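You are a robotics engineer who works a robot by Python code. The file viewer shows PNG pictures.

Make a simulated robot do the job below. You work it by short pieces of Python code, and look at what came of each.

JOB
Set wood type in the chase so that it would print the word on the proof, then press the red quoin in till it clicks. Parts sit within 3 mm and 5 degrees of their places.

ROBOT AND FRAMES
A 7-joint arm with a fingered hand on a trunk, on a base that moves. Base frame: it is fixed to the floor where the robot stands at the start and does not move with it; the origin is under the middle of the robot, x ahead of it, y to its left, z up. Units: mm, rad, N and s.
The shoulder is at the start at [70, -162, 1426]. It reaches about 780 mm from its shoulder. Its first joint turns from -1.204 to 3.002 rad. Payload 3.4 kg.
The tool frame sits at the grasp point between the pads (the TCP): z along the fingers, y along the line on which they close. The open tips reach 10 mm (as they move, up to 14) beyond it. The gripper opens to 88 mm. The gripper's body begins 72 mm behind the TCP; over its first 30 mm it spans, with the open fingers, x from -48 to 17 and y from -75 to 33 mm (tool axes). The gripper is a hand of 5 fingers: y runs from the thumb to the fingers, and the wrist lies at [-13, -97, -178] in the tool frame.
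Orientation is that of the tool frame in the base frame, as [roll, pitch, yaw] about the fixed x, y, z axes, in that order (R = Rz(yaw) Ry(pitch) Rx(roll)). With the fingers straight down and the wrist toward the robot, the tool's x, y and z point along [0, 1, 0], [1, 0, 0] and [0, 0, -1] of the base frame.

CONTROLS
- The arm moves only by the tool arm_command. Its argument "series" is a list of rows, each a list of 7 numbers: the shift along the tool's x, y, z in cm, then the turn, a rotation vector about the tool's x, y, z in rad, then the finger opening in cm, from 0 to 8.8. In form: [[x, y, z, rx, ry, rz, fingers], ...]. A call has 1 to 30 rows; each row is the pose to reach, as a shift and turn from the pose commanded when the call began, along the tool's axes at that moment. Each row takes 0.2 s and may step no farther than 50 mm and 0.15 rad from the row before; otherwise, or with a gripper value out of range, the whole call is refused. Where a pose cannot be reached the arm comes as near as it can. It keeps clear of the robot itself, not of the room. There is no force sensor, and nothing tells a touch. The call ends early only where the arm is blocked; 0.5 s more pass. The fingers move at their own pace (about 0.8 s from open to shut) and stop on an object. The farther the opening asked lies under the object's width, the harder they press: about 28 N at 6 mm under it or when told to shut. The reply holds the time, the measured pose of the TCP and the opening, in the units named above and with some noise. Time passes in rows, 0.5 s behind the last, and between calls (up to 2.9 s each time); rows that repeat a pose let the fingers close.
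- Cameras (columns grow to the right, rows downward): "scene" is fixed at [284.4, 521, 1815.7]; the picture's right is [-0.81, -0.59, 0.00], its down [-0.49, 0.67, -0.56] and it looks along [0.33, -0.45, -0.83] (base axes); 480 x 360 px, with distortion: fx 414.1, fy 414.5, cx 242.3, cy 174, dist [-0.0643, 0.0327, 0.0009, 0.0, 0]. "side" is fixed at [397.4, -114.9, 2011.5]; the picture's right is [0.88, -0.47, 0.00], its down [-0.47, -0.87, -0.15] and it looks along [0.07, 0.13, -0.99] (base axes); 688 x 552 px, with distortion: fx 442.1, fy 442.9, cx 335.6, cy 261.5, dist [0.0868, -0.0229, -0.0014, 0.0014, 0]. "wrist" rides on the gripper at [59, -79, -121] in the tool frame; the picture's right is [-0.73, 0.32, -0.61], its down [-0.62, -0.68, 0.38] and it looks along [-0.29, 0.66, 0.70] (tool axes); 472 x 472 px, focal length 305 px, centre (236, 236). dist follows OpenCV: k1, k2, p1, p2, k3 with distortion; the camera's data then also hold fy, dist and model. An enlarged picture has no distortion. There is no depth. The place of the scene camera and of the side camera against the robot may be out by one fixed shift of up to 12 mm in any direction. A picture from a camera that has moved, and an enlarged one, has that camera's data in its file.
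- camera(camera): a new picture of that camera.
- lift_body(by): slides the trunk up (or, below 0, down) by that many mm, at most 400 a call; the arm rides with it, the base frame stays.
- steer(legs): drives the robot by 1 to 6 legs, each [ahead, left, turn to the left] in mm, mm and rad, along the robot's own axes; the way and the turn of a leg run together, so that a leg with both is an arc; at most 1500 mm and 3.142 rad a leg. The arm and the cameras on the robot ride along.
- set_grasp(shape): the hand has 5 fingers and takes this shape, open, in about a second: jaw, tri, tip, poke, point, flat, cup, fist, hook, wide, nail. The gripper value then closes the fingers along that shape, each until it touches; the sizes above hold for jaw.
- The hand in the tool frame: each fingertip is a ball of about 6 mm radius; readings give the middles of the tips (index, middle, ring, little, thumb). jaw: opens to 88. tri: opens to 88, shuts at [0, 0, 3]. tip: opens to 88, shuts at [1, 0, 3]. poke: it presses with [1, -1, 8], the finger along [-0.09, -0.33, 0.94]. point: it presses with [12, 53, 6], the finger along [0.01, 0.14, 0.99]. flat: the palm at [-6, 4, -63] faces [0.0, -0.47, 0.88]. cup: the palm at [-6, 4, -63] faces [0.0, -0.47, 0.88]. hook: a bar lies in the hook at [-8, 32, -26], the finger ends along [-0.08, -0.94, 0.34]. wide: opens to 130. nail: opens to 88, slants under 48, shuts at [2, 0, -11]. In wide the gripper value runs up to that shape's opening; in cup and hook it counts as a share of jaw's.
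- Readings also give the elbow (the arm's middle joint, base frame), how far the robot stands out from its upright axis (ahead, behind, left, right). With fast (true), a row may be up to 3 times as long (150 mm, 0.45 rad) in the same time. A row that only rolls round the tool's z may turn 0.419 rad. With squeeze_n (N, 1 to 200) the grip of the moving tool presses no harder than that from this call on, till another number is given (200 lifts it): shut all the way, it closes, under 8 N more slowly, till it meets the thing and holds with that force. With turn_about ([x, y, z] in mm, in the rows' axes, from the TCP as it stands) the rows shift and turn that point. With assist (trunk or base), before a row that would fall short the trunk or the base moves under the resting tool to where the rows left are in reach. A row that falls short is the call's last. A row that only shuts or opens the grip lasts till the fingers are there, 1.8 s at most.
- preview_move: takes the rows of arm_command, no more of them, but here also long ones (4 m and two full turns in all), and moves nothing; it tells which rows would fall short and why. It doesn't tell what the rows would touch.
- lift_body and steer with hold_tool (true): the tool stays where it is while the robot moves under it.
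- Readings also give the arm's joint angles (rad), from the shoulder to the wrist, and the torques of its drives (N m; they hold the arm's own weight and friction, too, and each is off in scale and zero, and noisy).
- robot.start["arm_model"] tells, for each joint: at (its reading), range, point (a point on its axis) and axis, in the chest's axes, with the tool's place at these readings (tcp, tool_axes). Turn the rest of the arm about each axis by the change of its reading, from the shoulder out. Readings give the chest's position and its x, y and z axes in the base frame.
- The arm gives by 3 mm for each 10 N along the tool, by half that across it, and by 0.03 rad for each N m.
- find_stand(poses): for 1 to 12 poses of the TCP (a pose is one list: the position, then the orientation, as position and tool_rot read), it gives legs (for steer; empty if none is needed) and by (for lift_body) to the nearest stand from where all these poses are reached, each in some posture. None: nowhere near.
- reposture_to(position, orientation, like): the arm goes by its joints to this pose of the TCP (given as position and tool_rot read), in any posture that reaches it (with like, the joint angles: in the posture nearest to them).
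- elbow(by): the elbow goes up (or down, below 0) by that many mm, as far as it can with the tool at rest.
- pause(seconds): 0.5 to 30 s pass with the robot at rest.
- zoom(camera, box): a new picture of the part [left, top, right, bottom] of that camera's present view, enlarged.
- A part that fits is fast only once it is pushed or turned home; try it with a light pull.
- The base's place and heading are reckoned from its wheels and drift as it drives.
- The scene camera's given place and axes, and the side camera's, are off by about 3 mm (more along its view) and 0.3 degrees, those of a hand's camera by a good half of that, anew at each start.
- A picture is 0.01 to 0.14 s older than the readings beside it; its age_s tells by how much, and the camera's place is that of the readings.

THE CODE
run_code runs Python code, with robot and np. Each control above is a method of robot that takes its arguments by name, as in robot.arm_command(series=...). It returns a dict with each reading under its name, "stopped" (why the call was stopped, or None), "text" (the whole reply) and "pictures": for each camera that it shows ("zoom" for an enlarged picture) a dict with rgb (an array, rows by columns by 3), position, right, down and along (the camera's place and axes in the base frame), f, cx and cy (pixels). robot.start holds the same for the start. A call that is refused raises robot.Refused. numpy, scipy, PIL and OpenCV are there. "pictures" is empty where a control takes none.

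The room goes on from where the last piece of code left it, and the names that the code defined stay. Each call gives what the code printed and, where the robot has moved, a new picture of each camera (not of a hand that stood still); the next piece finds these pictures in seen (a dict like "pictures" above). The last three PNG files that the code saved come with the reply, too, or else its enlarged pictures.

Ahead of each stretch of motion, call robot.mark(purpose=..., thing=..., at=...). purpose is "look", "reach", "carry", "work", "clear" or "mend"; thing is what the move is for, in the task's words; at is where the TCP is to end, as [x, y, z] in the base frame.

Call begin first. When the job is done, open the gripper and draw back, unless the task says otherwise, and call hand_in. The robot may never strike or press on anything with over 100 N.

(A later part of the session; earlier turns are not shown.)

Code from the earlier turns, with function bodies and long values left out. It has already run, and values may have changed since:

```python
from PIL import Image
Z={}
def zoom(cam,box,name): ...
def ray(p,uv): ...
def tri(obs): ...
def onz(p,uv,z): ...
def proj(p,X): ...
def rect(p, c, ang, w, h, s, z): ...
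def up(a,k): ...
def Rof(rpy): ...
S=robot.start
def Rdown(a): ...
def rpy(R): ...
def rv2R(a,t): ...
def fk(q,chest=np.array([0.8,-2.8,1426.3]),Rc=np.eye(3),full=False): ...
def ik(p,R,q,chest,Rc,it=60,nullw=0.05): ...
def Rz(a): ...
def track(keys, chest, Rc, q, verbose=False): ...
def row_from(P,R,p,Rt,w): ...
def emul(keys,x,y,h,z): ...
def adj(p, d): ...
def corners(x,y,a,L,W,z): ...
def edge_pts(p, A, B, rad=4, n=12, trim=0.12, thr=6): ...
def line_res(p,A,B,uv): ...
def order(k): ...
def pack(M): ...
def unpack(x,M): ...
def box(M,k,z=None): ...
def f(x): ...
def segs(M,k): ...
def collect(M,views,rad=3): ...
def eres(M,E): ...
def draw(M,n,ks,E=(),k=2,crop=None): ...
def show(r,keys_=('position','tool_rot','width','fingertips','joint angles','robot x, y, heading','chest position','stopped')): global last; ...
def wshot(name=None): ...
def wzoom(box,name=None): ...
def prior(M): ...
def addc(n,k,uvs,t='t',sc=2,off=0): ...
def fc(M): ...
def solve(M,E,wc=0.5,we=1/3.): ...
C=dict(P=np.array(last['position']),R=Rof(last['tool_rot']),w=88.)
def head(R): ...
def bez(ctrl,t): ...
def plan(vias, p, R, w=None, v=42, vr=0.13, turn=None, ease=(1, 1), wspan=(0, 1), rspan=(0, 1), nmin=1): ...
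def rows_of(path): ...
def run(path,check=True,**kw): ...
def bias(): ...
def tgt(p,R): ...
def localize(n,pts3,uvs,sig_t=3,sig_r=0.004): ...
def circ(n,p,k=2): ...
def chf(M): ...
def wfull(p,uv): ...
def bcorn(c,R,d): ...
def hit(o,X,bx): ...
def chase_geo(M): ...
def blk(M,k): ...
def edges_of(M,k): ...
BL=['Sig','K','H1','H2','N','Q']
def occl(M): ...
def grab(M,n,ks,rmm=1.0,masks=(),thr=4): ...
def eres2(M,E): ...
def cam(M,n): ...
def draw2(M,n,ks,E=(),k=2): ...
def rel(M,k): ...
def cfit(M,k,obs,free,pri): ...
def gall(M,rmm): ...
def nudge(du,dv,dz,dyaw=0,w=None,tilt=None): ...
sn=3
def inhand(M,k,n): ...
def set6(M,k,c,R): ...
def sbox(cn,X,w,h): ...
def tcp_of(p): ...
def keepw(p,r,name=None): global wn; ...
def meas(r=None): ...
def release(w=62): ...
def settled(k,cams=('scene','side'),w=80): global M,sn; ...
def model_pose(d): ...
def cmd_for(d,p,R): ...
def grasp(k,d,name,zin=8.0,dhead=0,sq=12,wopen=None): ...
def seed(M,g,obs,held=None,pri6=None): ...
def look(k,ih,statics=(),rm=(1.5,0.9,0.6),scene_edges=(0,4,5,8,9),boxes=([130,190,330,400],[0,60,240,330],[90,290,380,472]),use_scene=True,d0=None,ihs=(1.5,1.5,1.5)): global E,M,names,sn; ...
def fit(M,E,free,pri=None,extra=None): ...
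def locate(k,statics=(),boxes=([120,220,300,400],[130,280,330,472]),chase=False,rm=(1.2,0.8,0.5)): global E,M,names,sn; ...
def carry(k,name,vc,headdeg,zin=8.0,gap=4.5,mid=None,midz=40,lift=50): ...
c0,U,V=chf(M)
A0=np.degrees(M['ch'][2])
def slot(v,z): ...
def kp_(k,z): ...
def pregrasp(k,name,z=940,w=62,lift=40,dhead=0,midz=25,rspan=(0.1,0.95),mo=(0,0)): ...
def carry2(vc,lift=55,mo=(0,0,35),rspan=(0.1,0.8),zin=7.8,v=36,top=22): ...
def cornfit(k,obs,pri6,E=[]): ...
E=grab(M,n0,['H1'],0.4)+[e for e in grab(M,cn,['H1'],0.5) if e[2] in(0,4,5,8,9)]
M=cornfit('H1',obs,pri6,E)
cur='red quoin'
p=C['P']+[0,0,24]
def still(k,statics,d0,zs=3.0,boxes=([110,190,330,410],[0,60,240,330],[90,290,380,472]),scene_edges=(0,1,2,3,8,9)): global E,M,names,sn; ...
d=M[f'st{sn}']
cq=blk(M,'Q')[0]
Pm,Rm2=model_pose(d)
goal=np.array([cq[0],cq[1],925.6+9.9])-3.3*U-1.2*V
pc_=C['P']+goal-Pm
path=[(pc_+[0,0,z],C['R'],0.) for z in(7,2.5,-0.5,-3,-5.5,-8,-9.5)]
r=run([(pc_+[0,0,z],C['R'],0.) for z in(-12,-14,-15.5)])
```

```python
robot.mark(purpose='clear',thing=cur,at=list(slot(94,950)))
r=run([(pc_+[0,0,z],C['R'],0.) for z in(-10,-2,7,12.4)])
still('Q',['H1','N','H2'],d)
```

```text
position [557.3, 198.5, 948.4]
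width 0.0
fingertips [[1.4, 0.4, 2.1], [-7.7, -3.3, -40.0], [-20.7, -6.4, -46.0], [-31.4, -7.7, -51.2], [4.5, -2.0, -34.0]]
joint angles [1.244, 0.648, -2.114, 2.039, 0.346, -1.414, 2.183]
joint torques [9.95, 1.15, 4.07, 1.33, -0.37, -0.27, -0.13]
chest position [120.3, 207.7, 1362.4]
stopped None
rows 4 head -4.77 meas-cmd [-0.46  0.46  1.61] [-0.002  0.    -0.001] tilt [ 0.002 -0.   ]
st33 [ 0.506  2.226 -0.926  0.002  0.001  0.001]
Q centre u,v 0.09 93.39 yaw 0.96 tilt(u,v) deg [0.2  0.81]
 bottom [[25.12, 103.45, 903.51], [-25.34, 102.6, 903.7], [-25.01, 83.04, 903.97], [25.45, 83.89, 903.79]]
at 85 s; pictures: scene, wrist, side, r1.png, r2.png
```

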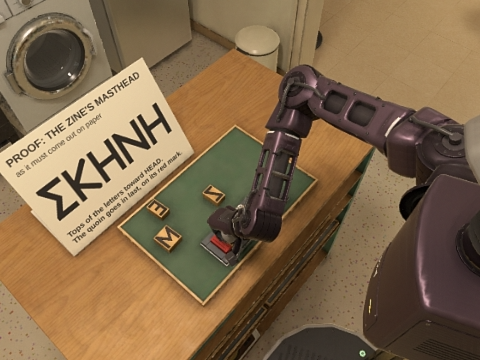

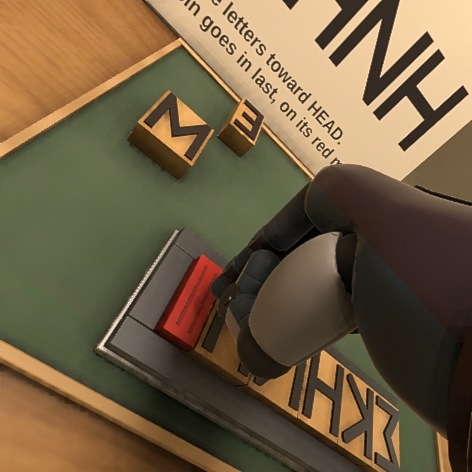

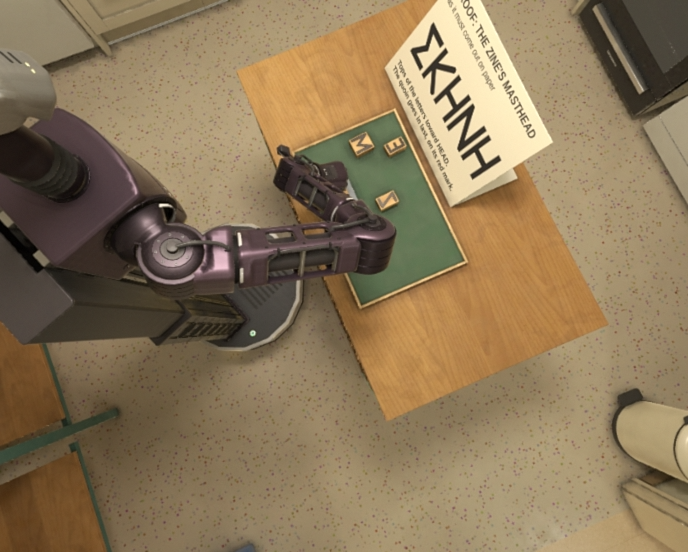

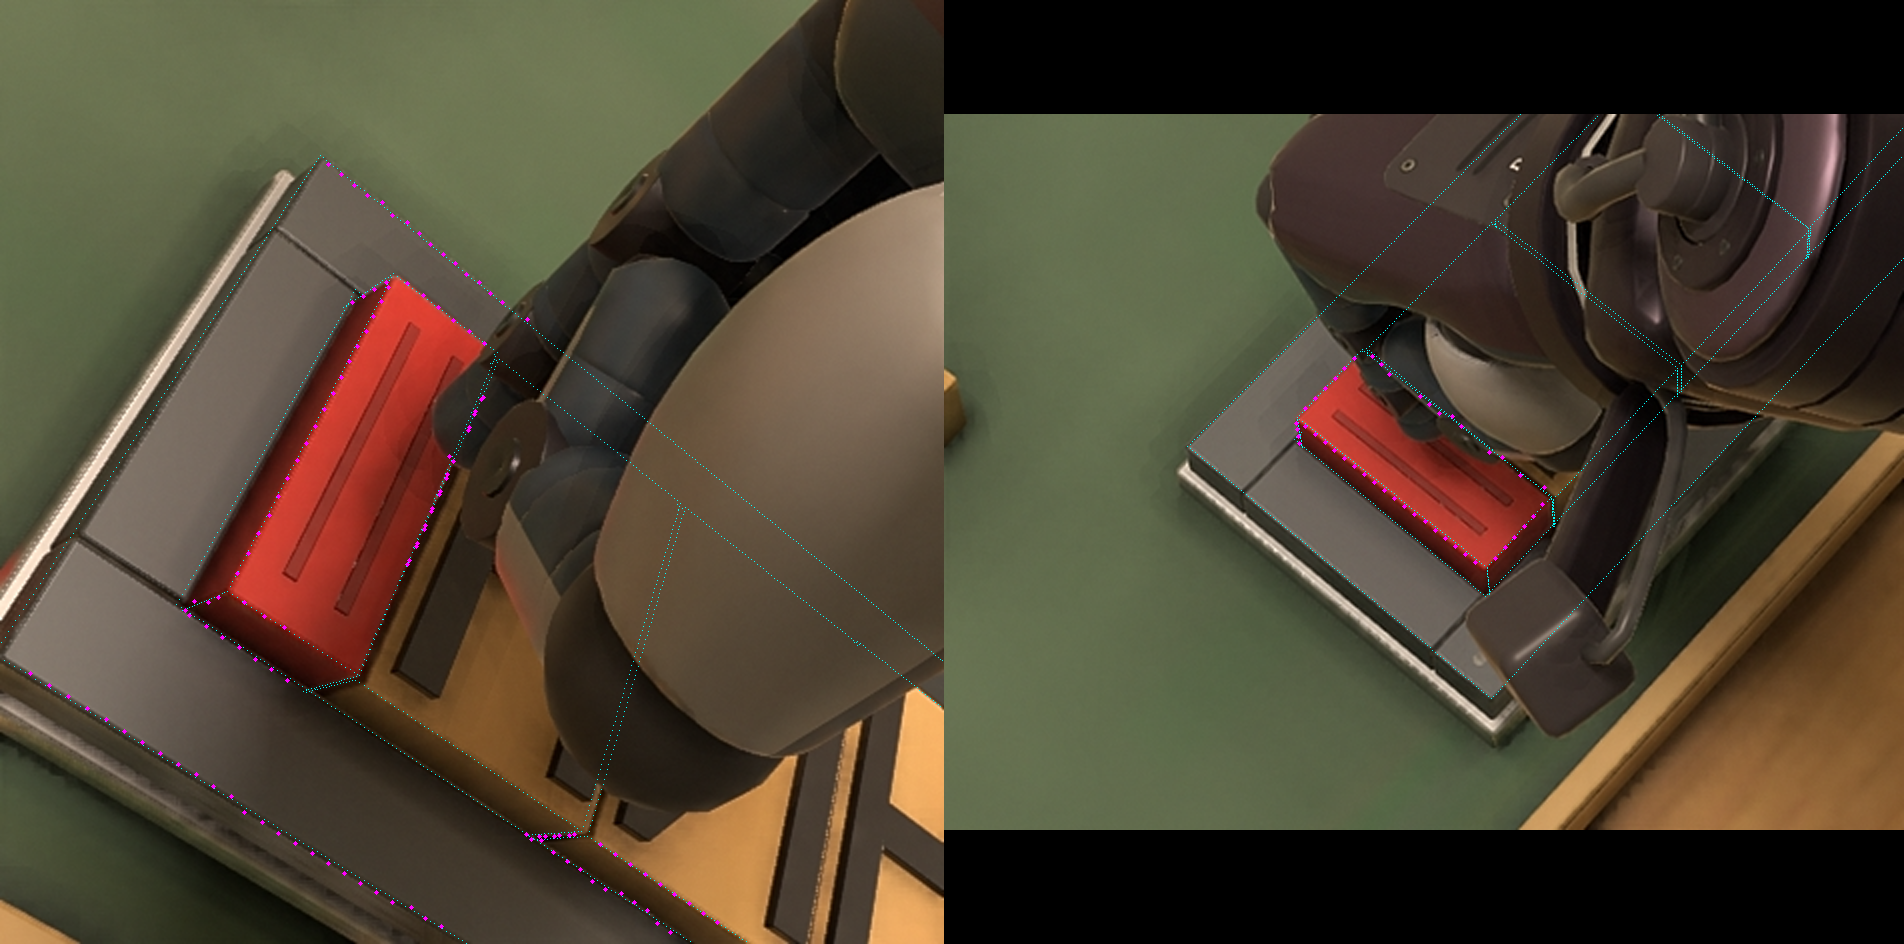

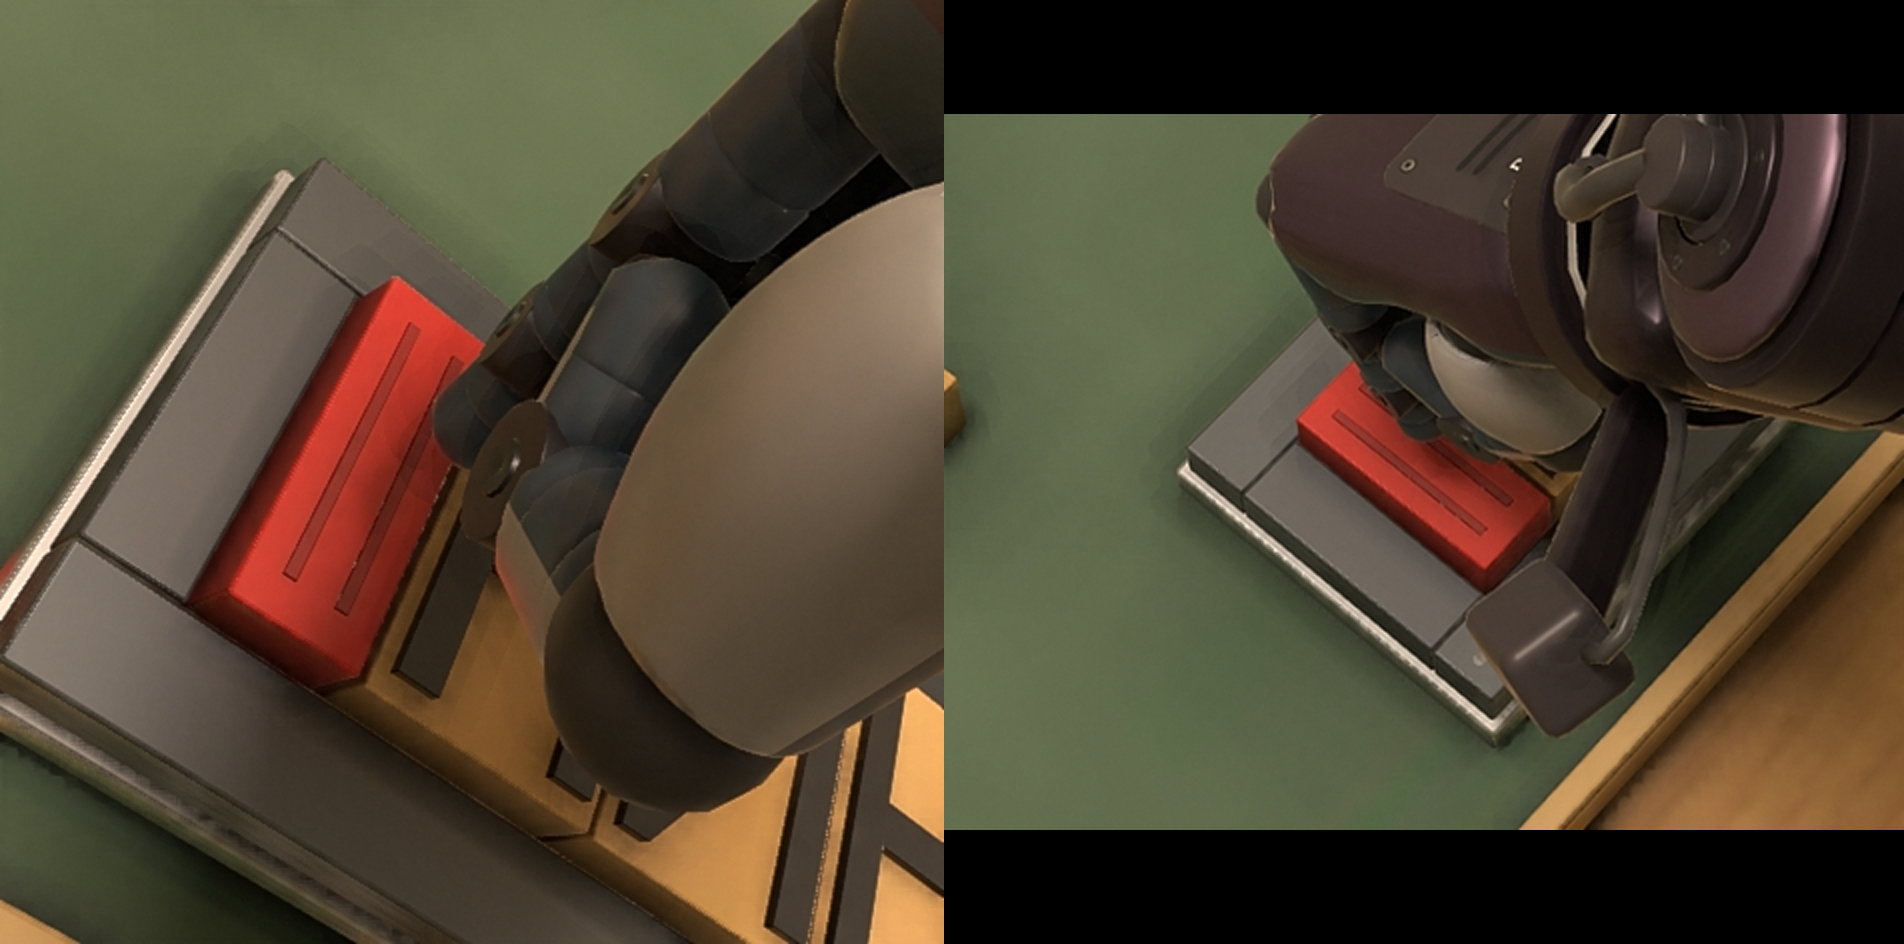

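```python
d=M[f'st{sn}'].copy();d[:3]=[0.4,1.8,-0.4];cq=blk(M,'Q')[0]
gq=np.array([cq[0],cq[1],923.9])+0.3*V-0.9*V
robot.mark(purpose='reach',thing=cur,at=list(gq-d[:3]))
r=robot.set_grasp(shape='tri');show(r,('position','width'));C['w']=88.
p,Rc=cmd_for(d,gq,Rdown(A0))
path=plan([p+[0,0,12]],p,Rc,60,v=9,wspan=(0,0.7))
r=run(path)
r=run([(p,Rc,0.)],check=False,squeeze_n=2.5)
a=wzoom([130,190,330,400]);Image.fromarray(up(Z[a]['rgb'],2)).save('r3.png')
```

```text
position [557.3, 198.4, 948.3]
width 80.8
position [560.8, 200.3, 923.1]
width 59.6
fingertips [[6.6, 36.3, 2.7], [-6.3, 36.2, 3.6], [-20.7, -6.4, -46.0], [-30.7, -7.1, -51.8], [0.1, -37.6, 2.2]]
joint angles [1.19, 0.623, -2.112, 1.95, 0.309, -1.365, 2.187]
joint torques [10.19, 1.01, 3.4, 1.2, -0.44, -0.28, -0.15]
chest position [120.4, 207.6, 1362.4]
stopped None
rows 5 head -4.83 meas-cmd [-0.4   1.86  2.3 ] [-0.001  0.001 -0.006] tilt [ 0.001 -0.001]
position [560.7, 200.4, 923.4]
width 47.6
fingertips [[8.3, 29.8, 3.9], [-7.5, 29.8, 3.9], [-21.5, -6.0, -48.6], [-30.4, -7.3, -54.0], [0.0, -31.5, 2.9]]
joint angles [1.19, 0.623, -2.112, 1.95, 0.309, -1.367, 2.187]
joint torques [10.58, 1.3, 3.96, 1.31, -0.41, -0.26, -0.21]
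chest position [120.3, 207.5, 1362.4]
stopped None
rows 1 head -4.83 meas-cmd [-0.48  1.87  2.51] [-0.001  0.001 -0.006] tilt [ 0.001 -0.001]
at 89 s; pictures: scene, wrist, side, r3.png
```

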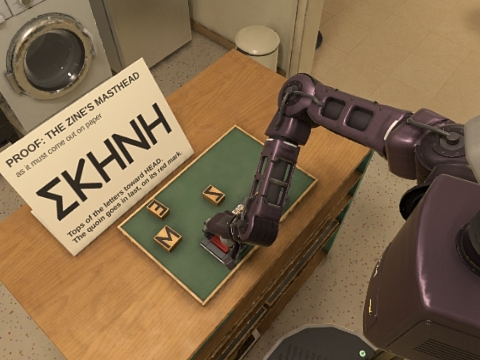

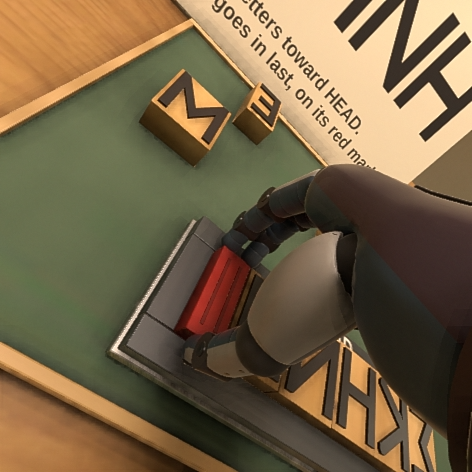

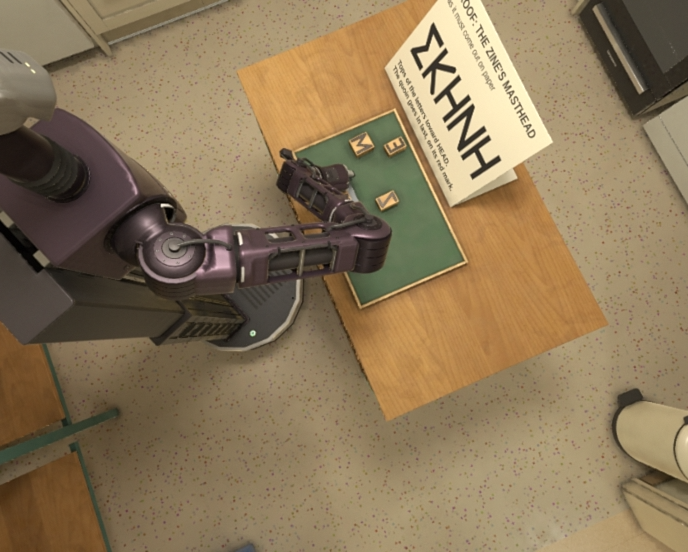

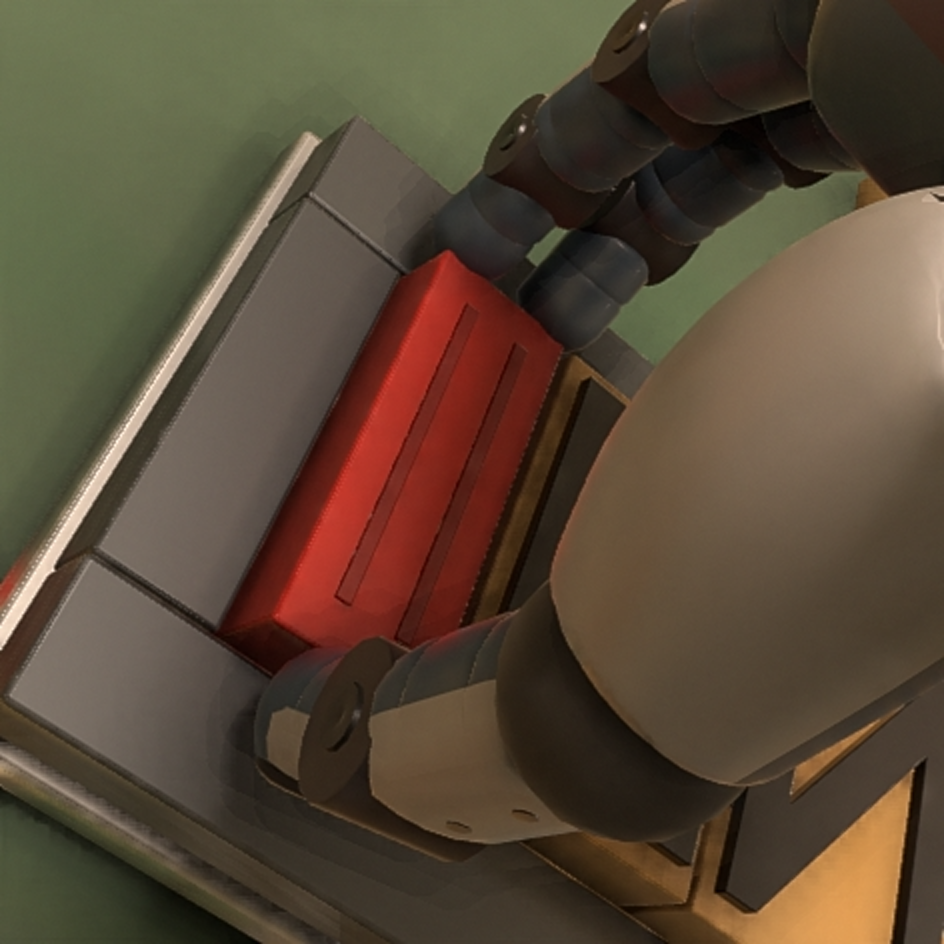

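```python
robot.mark(purpose='work',thing=cur,at=list(gq-d[:3]+[0,0,3]))
r=run([(p+[0,0,1.5],Rc,0.),(p+[0,0,3.2],Rc,0.)],check=False)
still('Q',['H1','N','H2'],d,scene_edges=(0,8,9))
print(model_pose(M[f'st{sn}'])[0])
```

```text
position [559.7, 199.7, 926.2]
width 46.6
fingertips [[7.9, 28.6, 4.0], [-7.5, 29.8, 3.9], [-21.4, -4.6, -49.9], [-30.7, -7.1, -54.5], [-0.6, -30.1, 2.3]]
joint angles [1.194, 0.628, -2.11, 1.962, 0.311, -1.372, 2.183]
joint torques [10.26, 1.76, 3.98, 1.61, -0.34, -0.27, -0.2]
chest position [120.4, 207.6, 1362.4]
stopped None
rows 2 head -4.73 meas-cmd [-1.03  1.24  2.  ] [ 0.     0.001 -0.004] tilt [0. 0.]
st34 [ 0.742  1.413 -0.863  0.002  0.003  0.001]
Q centre u,v 0.0 93.68 yaw 0.91 tilt(u,v) deg [-0.02  0.8 ]
 bottom [[25.09, 103.71, 903.45], [-25.38, 102.91, 903.45], [-25.07, 83.35, 903.72], [25.4, 84.15, 903.73]]
[560.307 201.959 927.117]
at 90 s; pictures: scene, wrist, side, r1.png, r2.png
```

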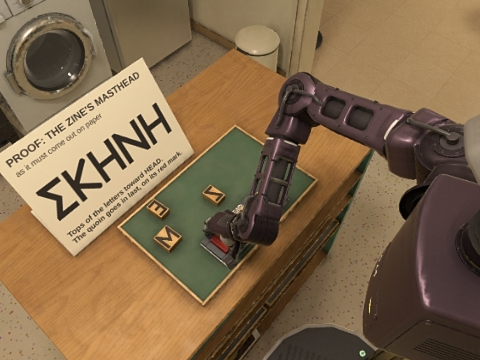

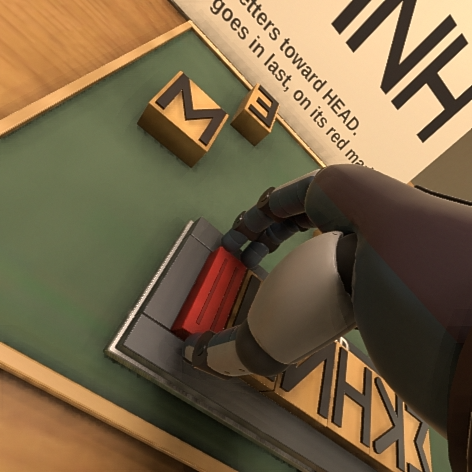

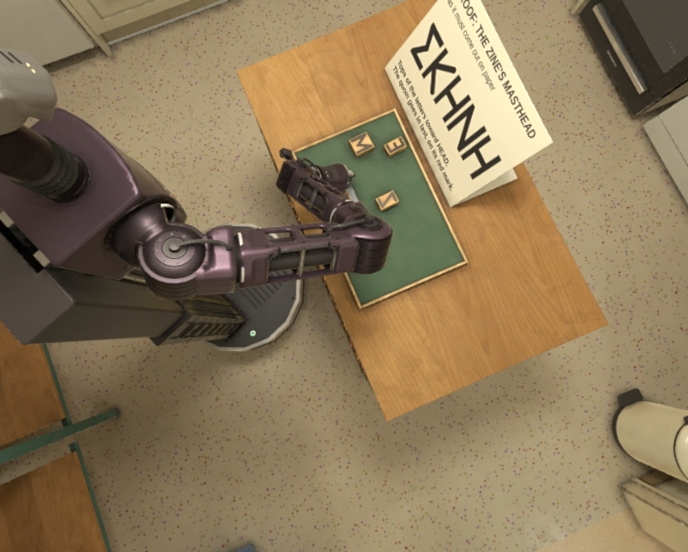

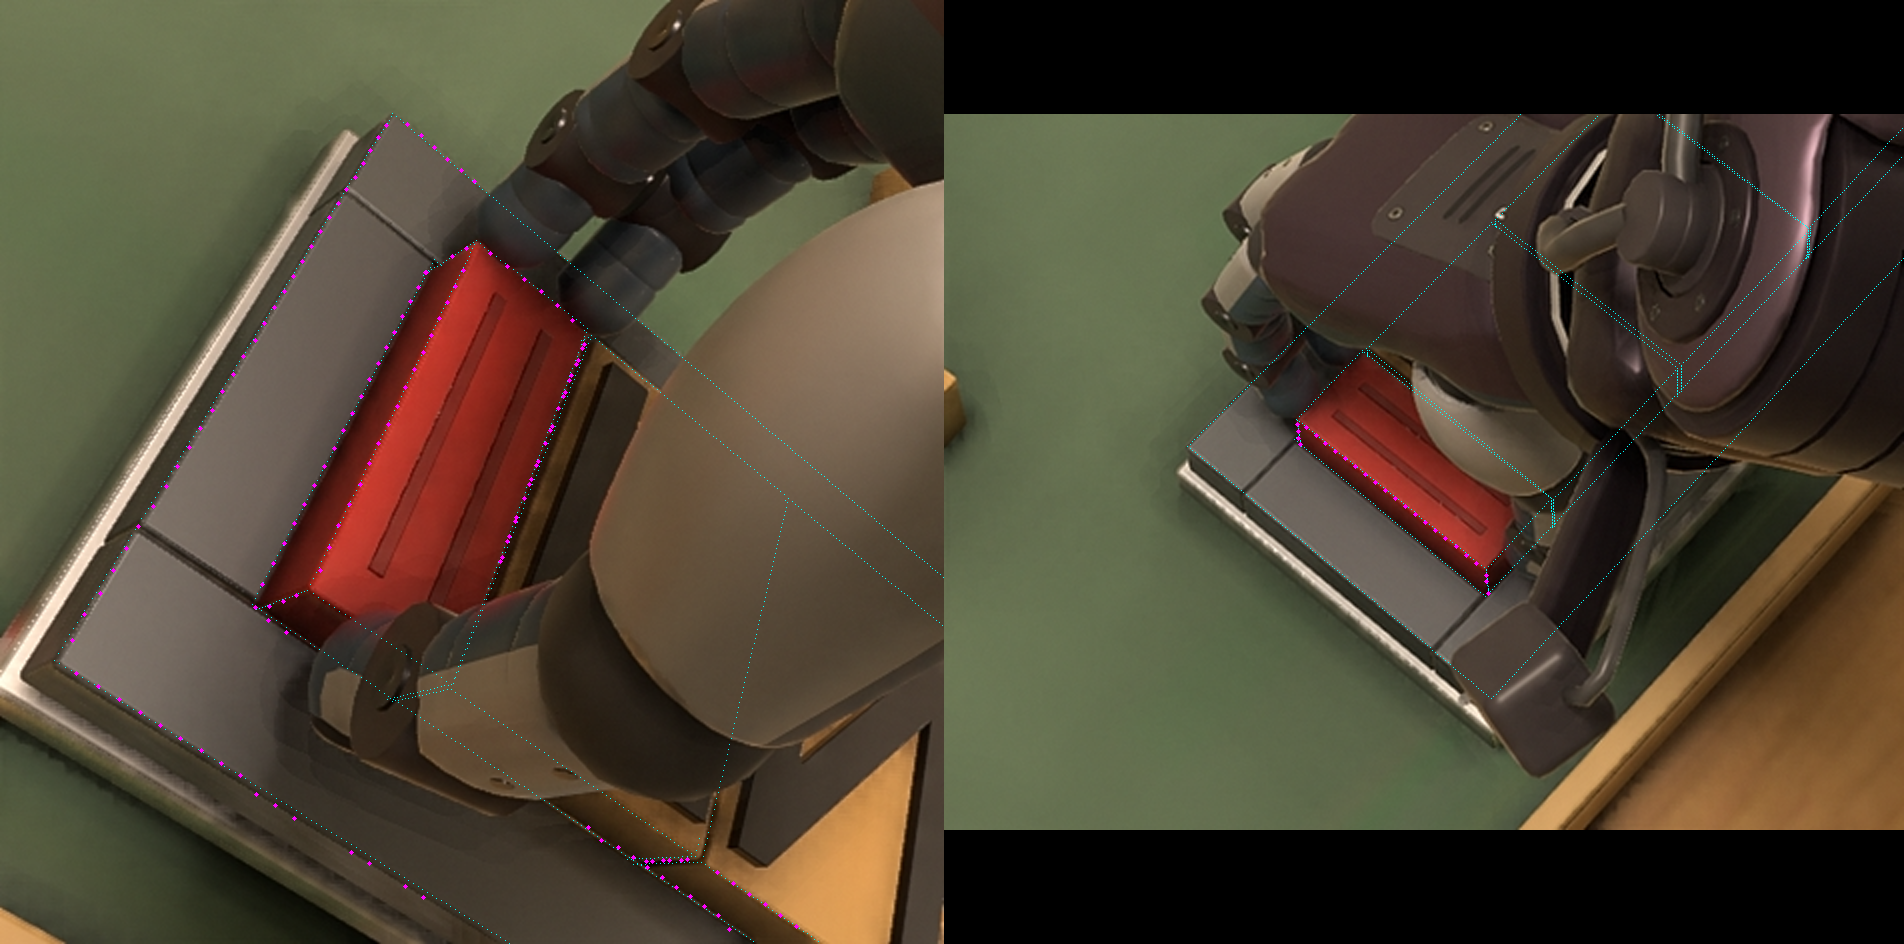

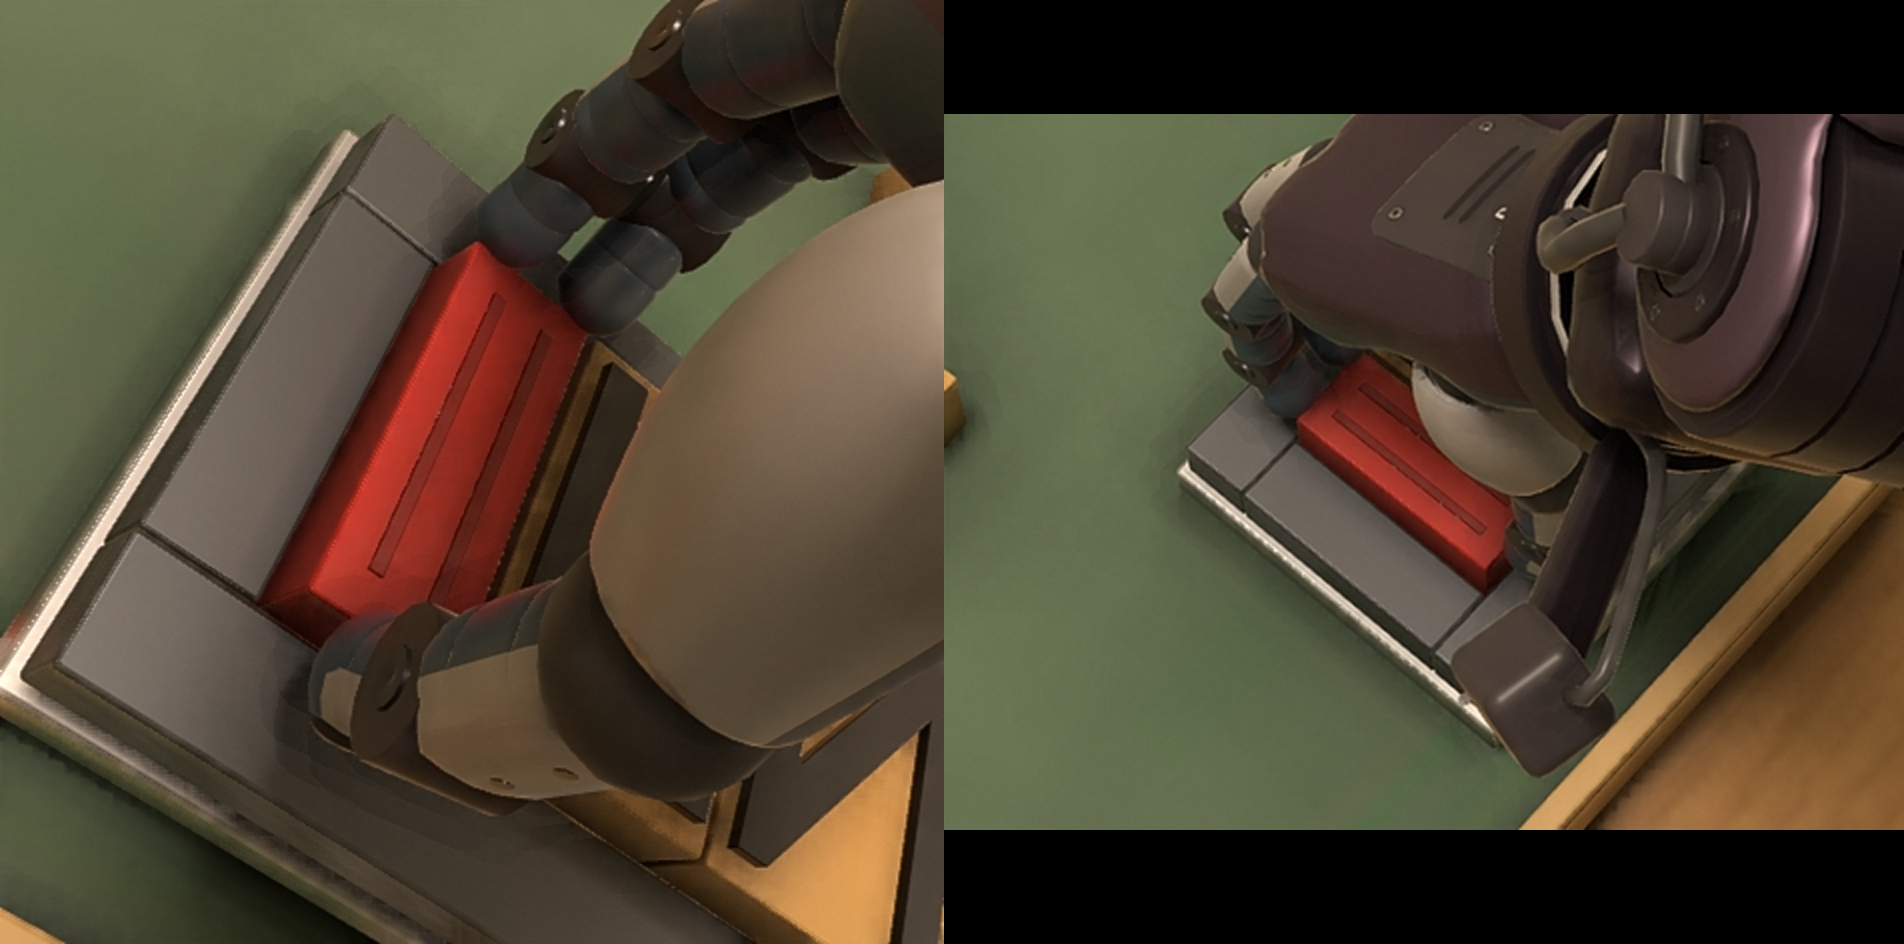

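```python
end=np.array([560,-130,1050.])
robot.mark(purpose='clear',thing=cur,at=list(end))
r=run([(C['P'],C['R'],62)],check=False,squeeze_n=200)
path=plan([C['P']+[0,0,60],np.array([565,80,1010.])],end,Rdown(5),88,v=42,wspan=(0.1,0.6))
r=run(path)
Z['sE']=robot.zoom(camera='side',box=[292,165,422,269])['pictures']['zoom']
Z['cE']=robot.zoom(camera='scene',box=[190,178,310,268])['pictures']['zoom']
Z['sE1']=robot.zoom(camera='side',box=[292,160,407,252])['pictures']['zoom']
Z['sE2']=robot.zoom(camera='side',box=[300,190,415,282])['pictures']['zoom']
for rmm in(1.0,0.5):
    E=sum([grab(M,n,BL,rmm) for n in('cE','sE1','sE2')],[])
    M,s=fit(M,E,[k+'_6' for k in BL],{k+'_6':(np.r_[M[k+'_6'][:2],913.9,0,0,M[k+'_6'][5]],np.array([1,1,1.5,.02,.02,.03])) for k in BL})
for k in BL:rel(M,k)
c0,U,V=chf(M);im=rect(cam(M,'sE'),c0,M['ch'][2],260,110,0.25,925)
Image.fromarray(np.vstack([im,im[:,::-1]])).save('r1.png')
Image.fromarray(up(Z['cE']['rgb'],2)).save('r2.png')
Image.fromarray(np.hstack([S['pictures']['side']['rgb'][0:330,230:620],robot.camera(camera='side')['pictures']['side']['rgb'][0:330,230:620]])).save('r3.png')
```

```text
position [559.3, 199.6, 926.3]
width 63.6
fingertips [[7.7, 36.6, 4.7], [-7.4, 36.2, 2.9], [-21.8, -5.8, -45.9], [-30.8, -7.6, -52.5], [-0.1, -37.8, 3.5]]
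joint angles [1.194, 0.628, -2.11, 1.962, 0.311, -1.372, 2.185]
joint torques [10.81, 1.09, 3.77, 1.38, -0.44, -0.27, -0.18]
chest position [120.2, 207.6, 1362.4]
stopped None
rows 1 head -4.74 meas-cmd [-1.35  1.08  2.02] [ 0.     0.002 -0.004] tilt [0. 0.]
position [558.8, -130.8, 1050.6]
width 81.8
fingertips [[6.6, 50.6, 1.4], [-6.8, 49.0, 2.3], [-21.8, -5.8, -45.9], [-31.3, -7.8, -51.8], [0.9, -50.7, 1.0]]
joint angles [1.408, 1.862, -1.95, 2.056, 0.826, -0.539, 0.806]
joint torques [2.38, 1.24, 4.31, 0.54, -0.32, 0.19, -0.11]
chest position [119.6, 206.3, 1359.0]
stopped None
rows 11 head 4.98 meas-cmd [-2.65  0.53  2.65] [-0.002 -0.001 -0.   ] tilt [ 0.001 -0.002]
Sig centre u,v -0.02 -87.47 yaw 0.34 tilt(u,v) deg [ 0.07 -0.56]
 bottom [[25.11, -70.37, 904.07], [-25.37, -70.67, 904.13], [-25.17, -104.38, 903.8], [25.31, -104.07, 903.74]]
K centre u,v -0.02 -52.86 yaw -179.86 tilt(u,v) deg [ 0.35 -0.07]
 bottom [[-25.28, -70.8, 904.29], [25.19, -70.68, 903.98], [25.11, -34.9, 904.02], [-25.37, -35.02, 904.33]]
H1 centre u,v -0.3 64.26 yaw 0.54 tilt(u,v) deg [-0.16 -2.04]
 bottom [[24.79, 83.8, 903.94], [-25.68, 83.33, 903.78], [-25.33, 45.45, 902.44], [25.15, 45.93, 902.59]]
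H2 centre u,v 0.15 -14.71 yaw 0.17 tilt(u,v) deg [ 0.47 -0.62]
 bottom [[25.25, 4.27, 902.68], [-25.22, 4.12, 903.09], [-25.11, -33.47, 902.68], [25.36, -33.33, 902.27]]
N centre u,v -0.47 24.09 yaw 0.21 tilt(u,v) deg [-0.1  -1.42]
 bottom [[24.71, 44.81, 904.09], [-25.76, 44.63, 904.0], [-25.61, 3.88, 902.99], [24.86, 4.06, 903.08]]
Q centre u,v -0.11 94.03 yaw 0.93 tilt(u,v) deg [0.23 0.33]
 bottom [[24.92, 104.16, 903.72], [-25.55, 103.34, 903.93], [-25.23, 83.79, 904.04], [25.24, 84.6, 903.83]]
at 96 s; pictures: scene, wrist, side, r1.png, r2.png, r3.png
```

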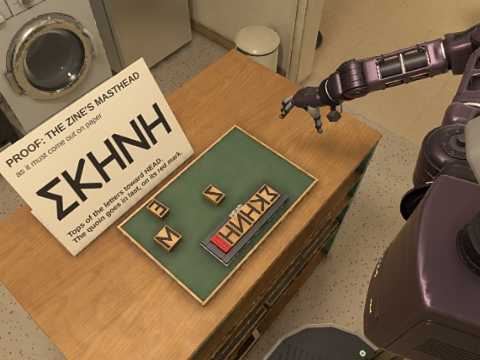

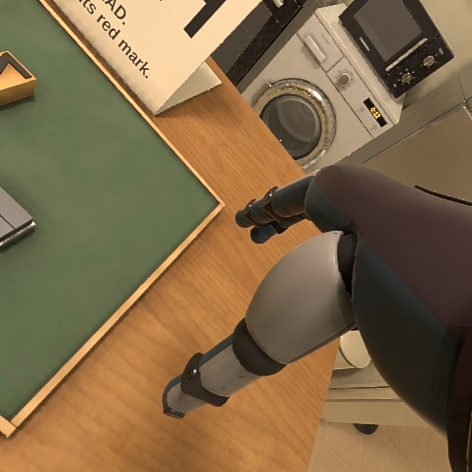

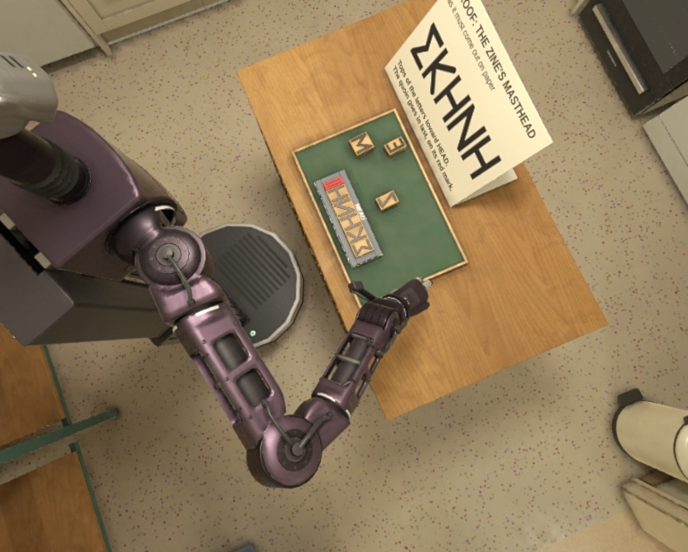

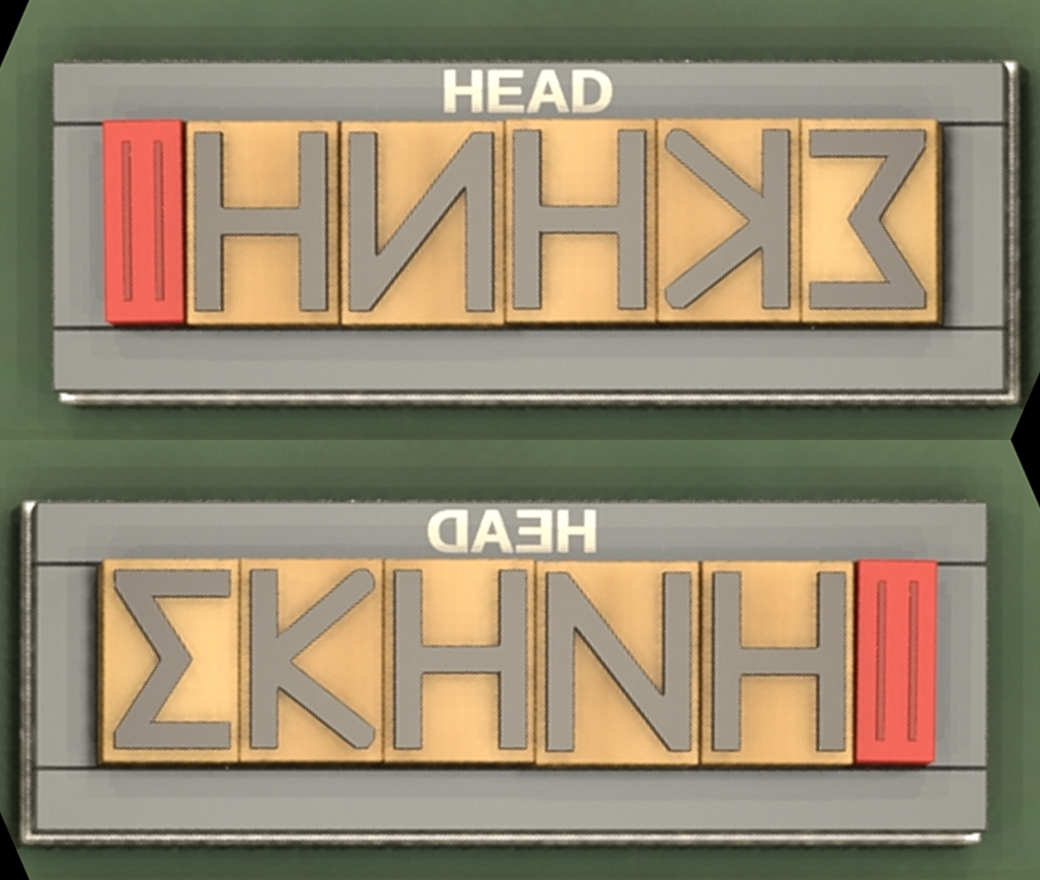

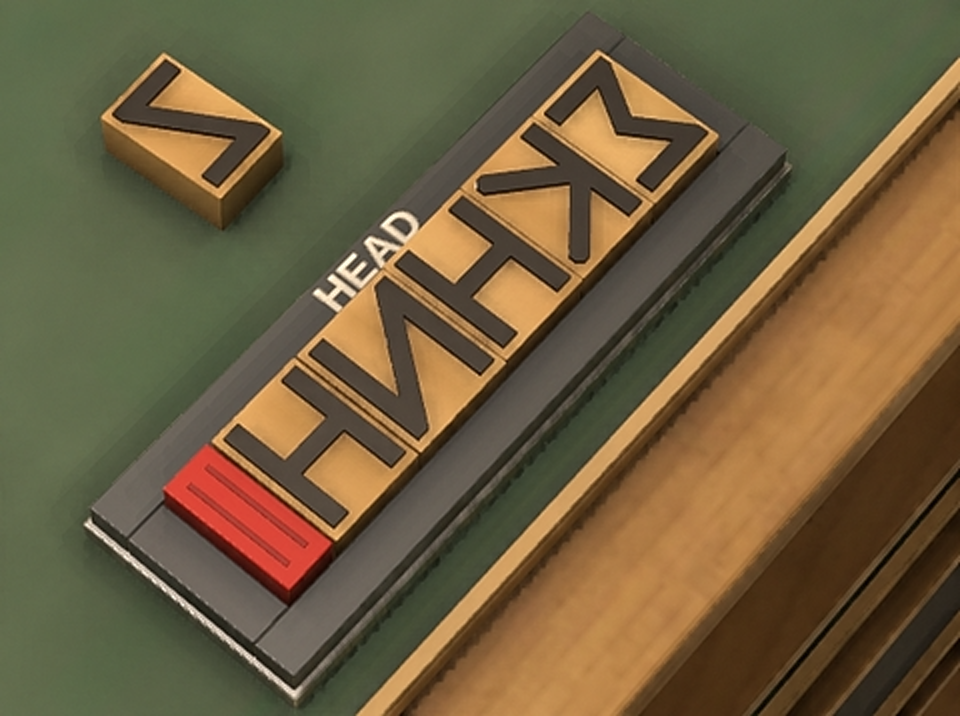

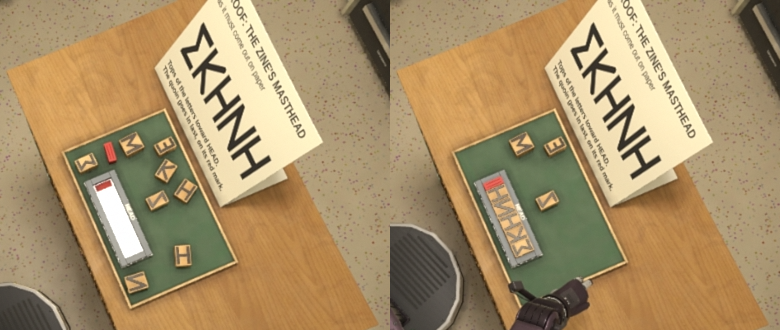

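Request:
hand_in()

```text
Handed in.
```

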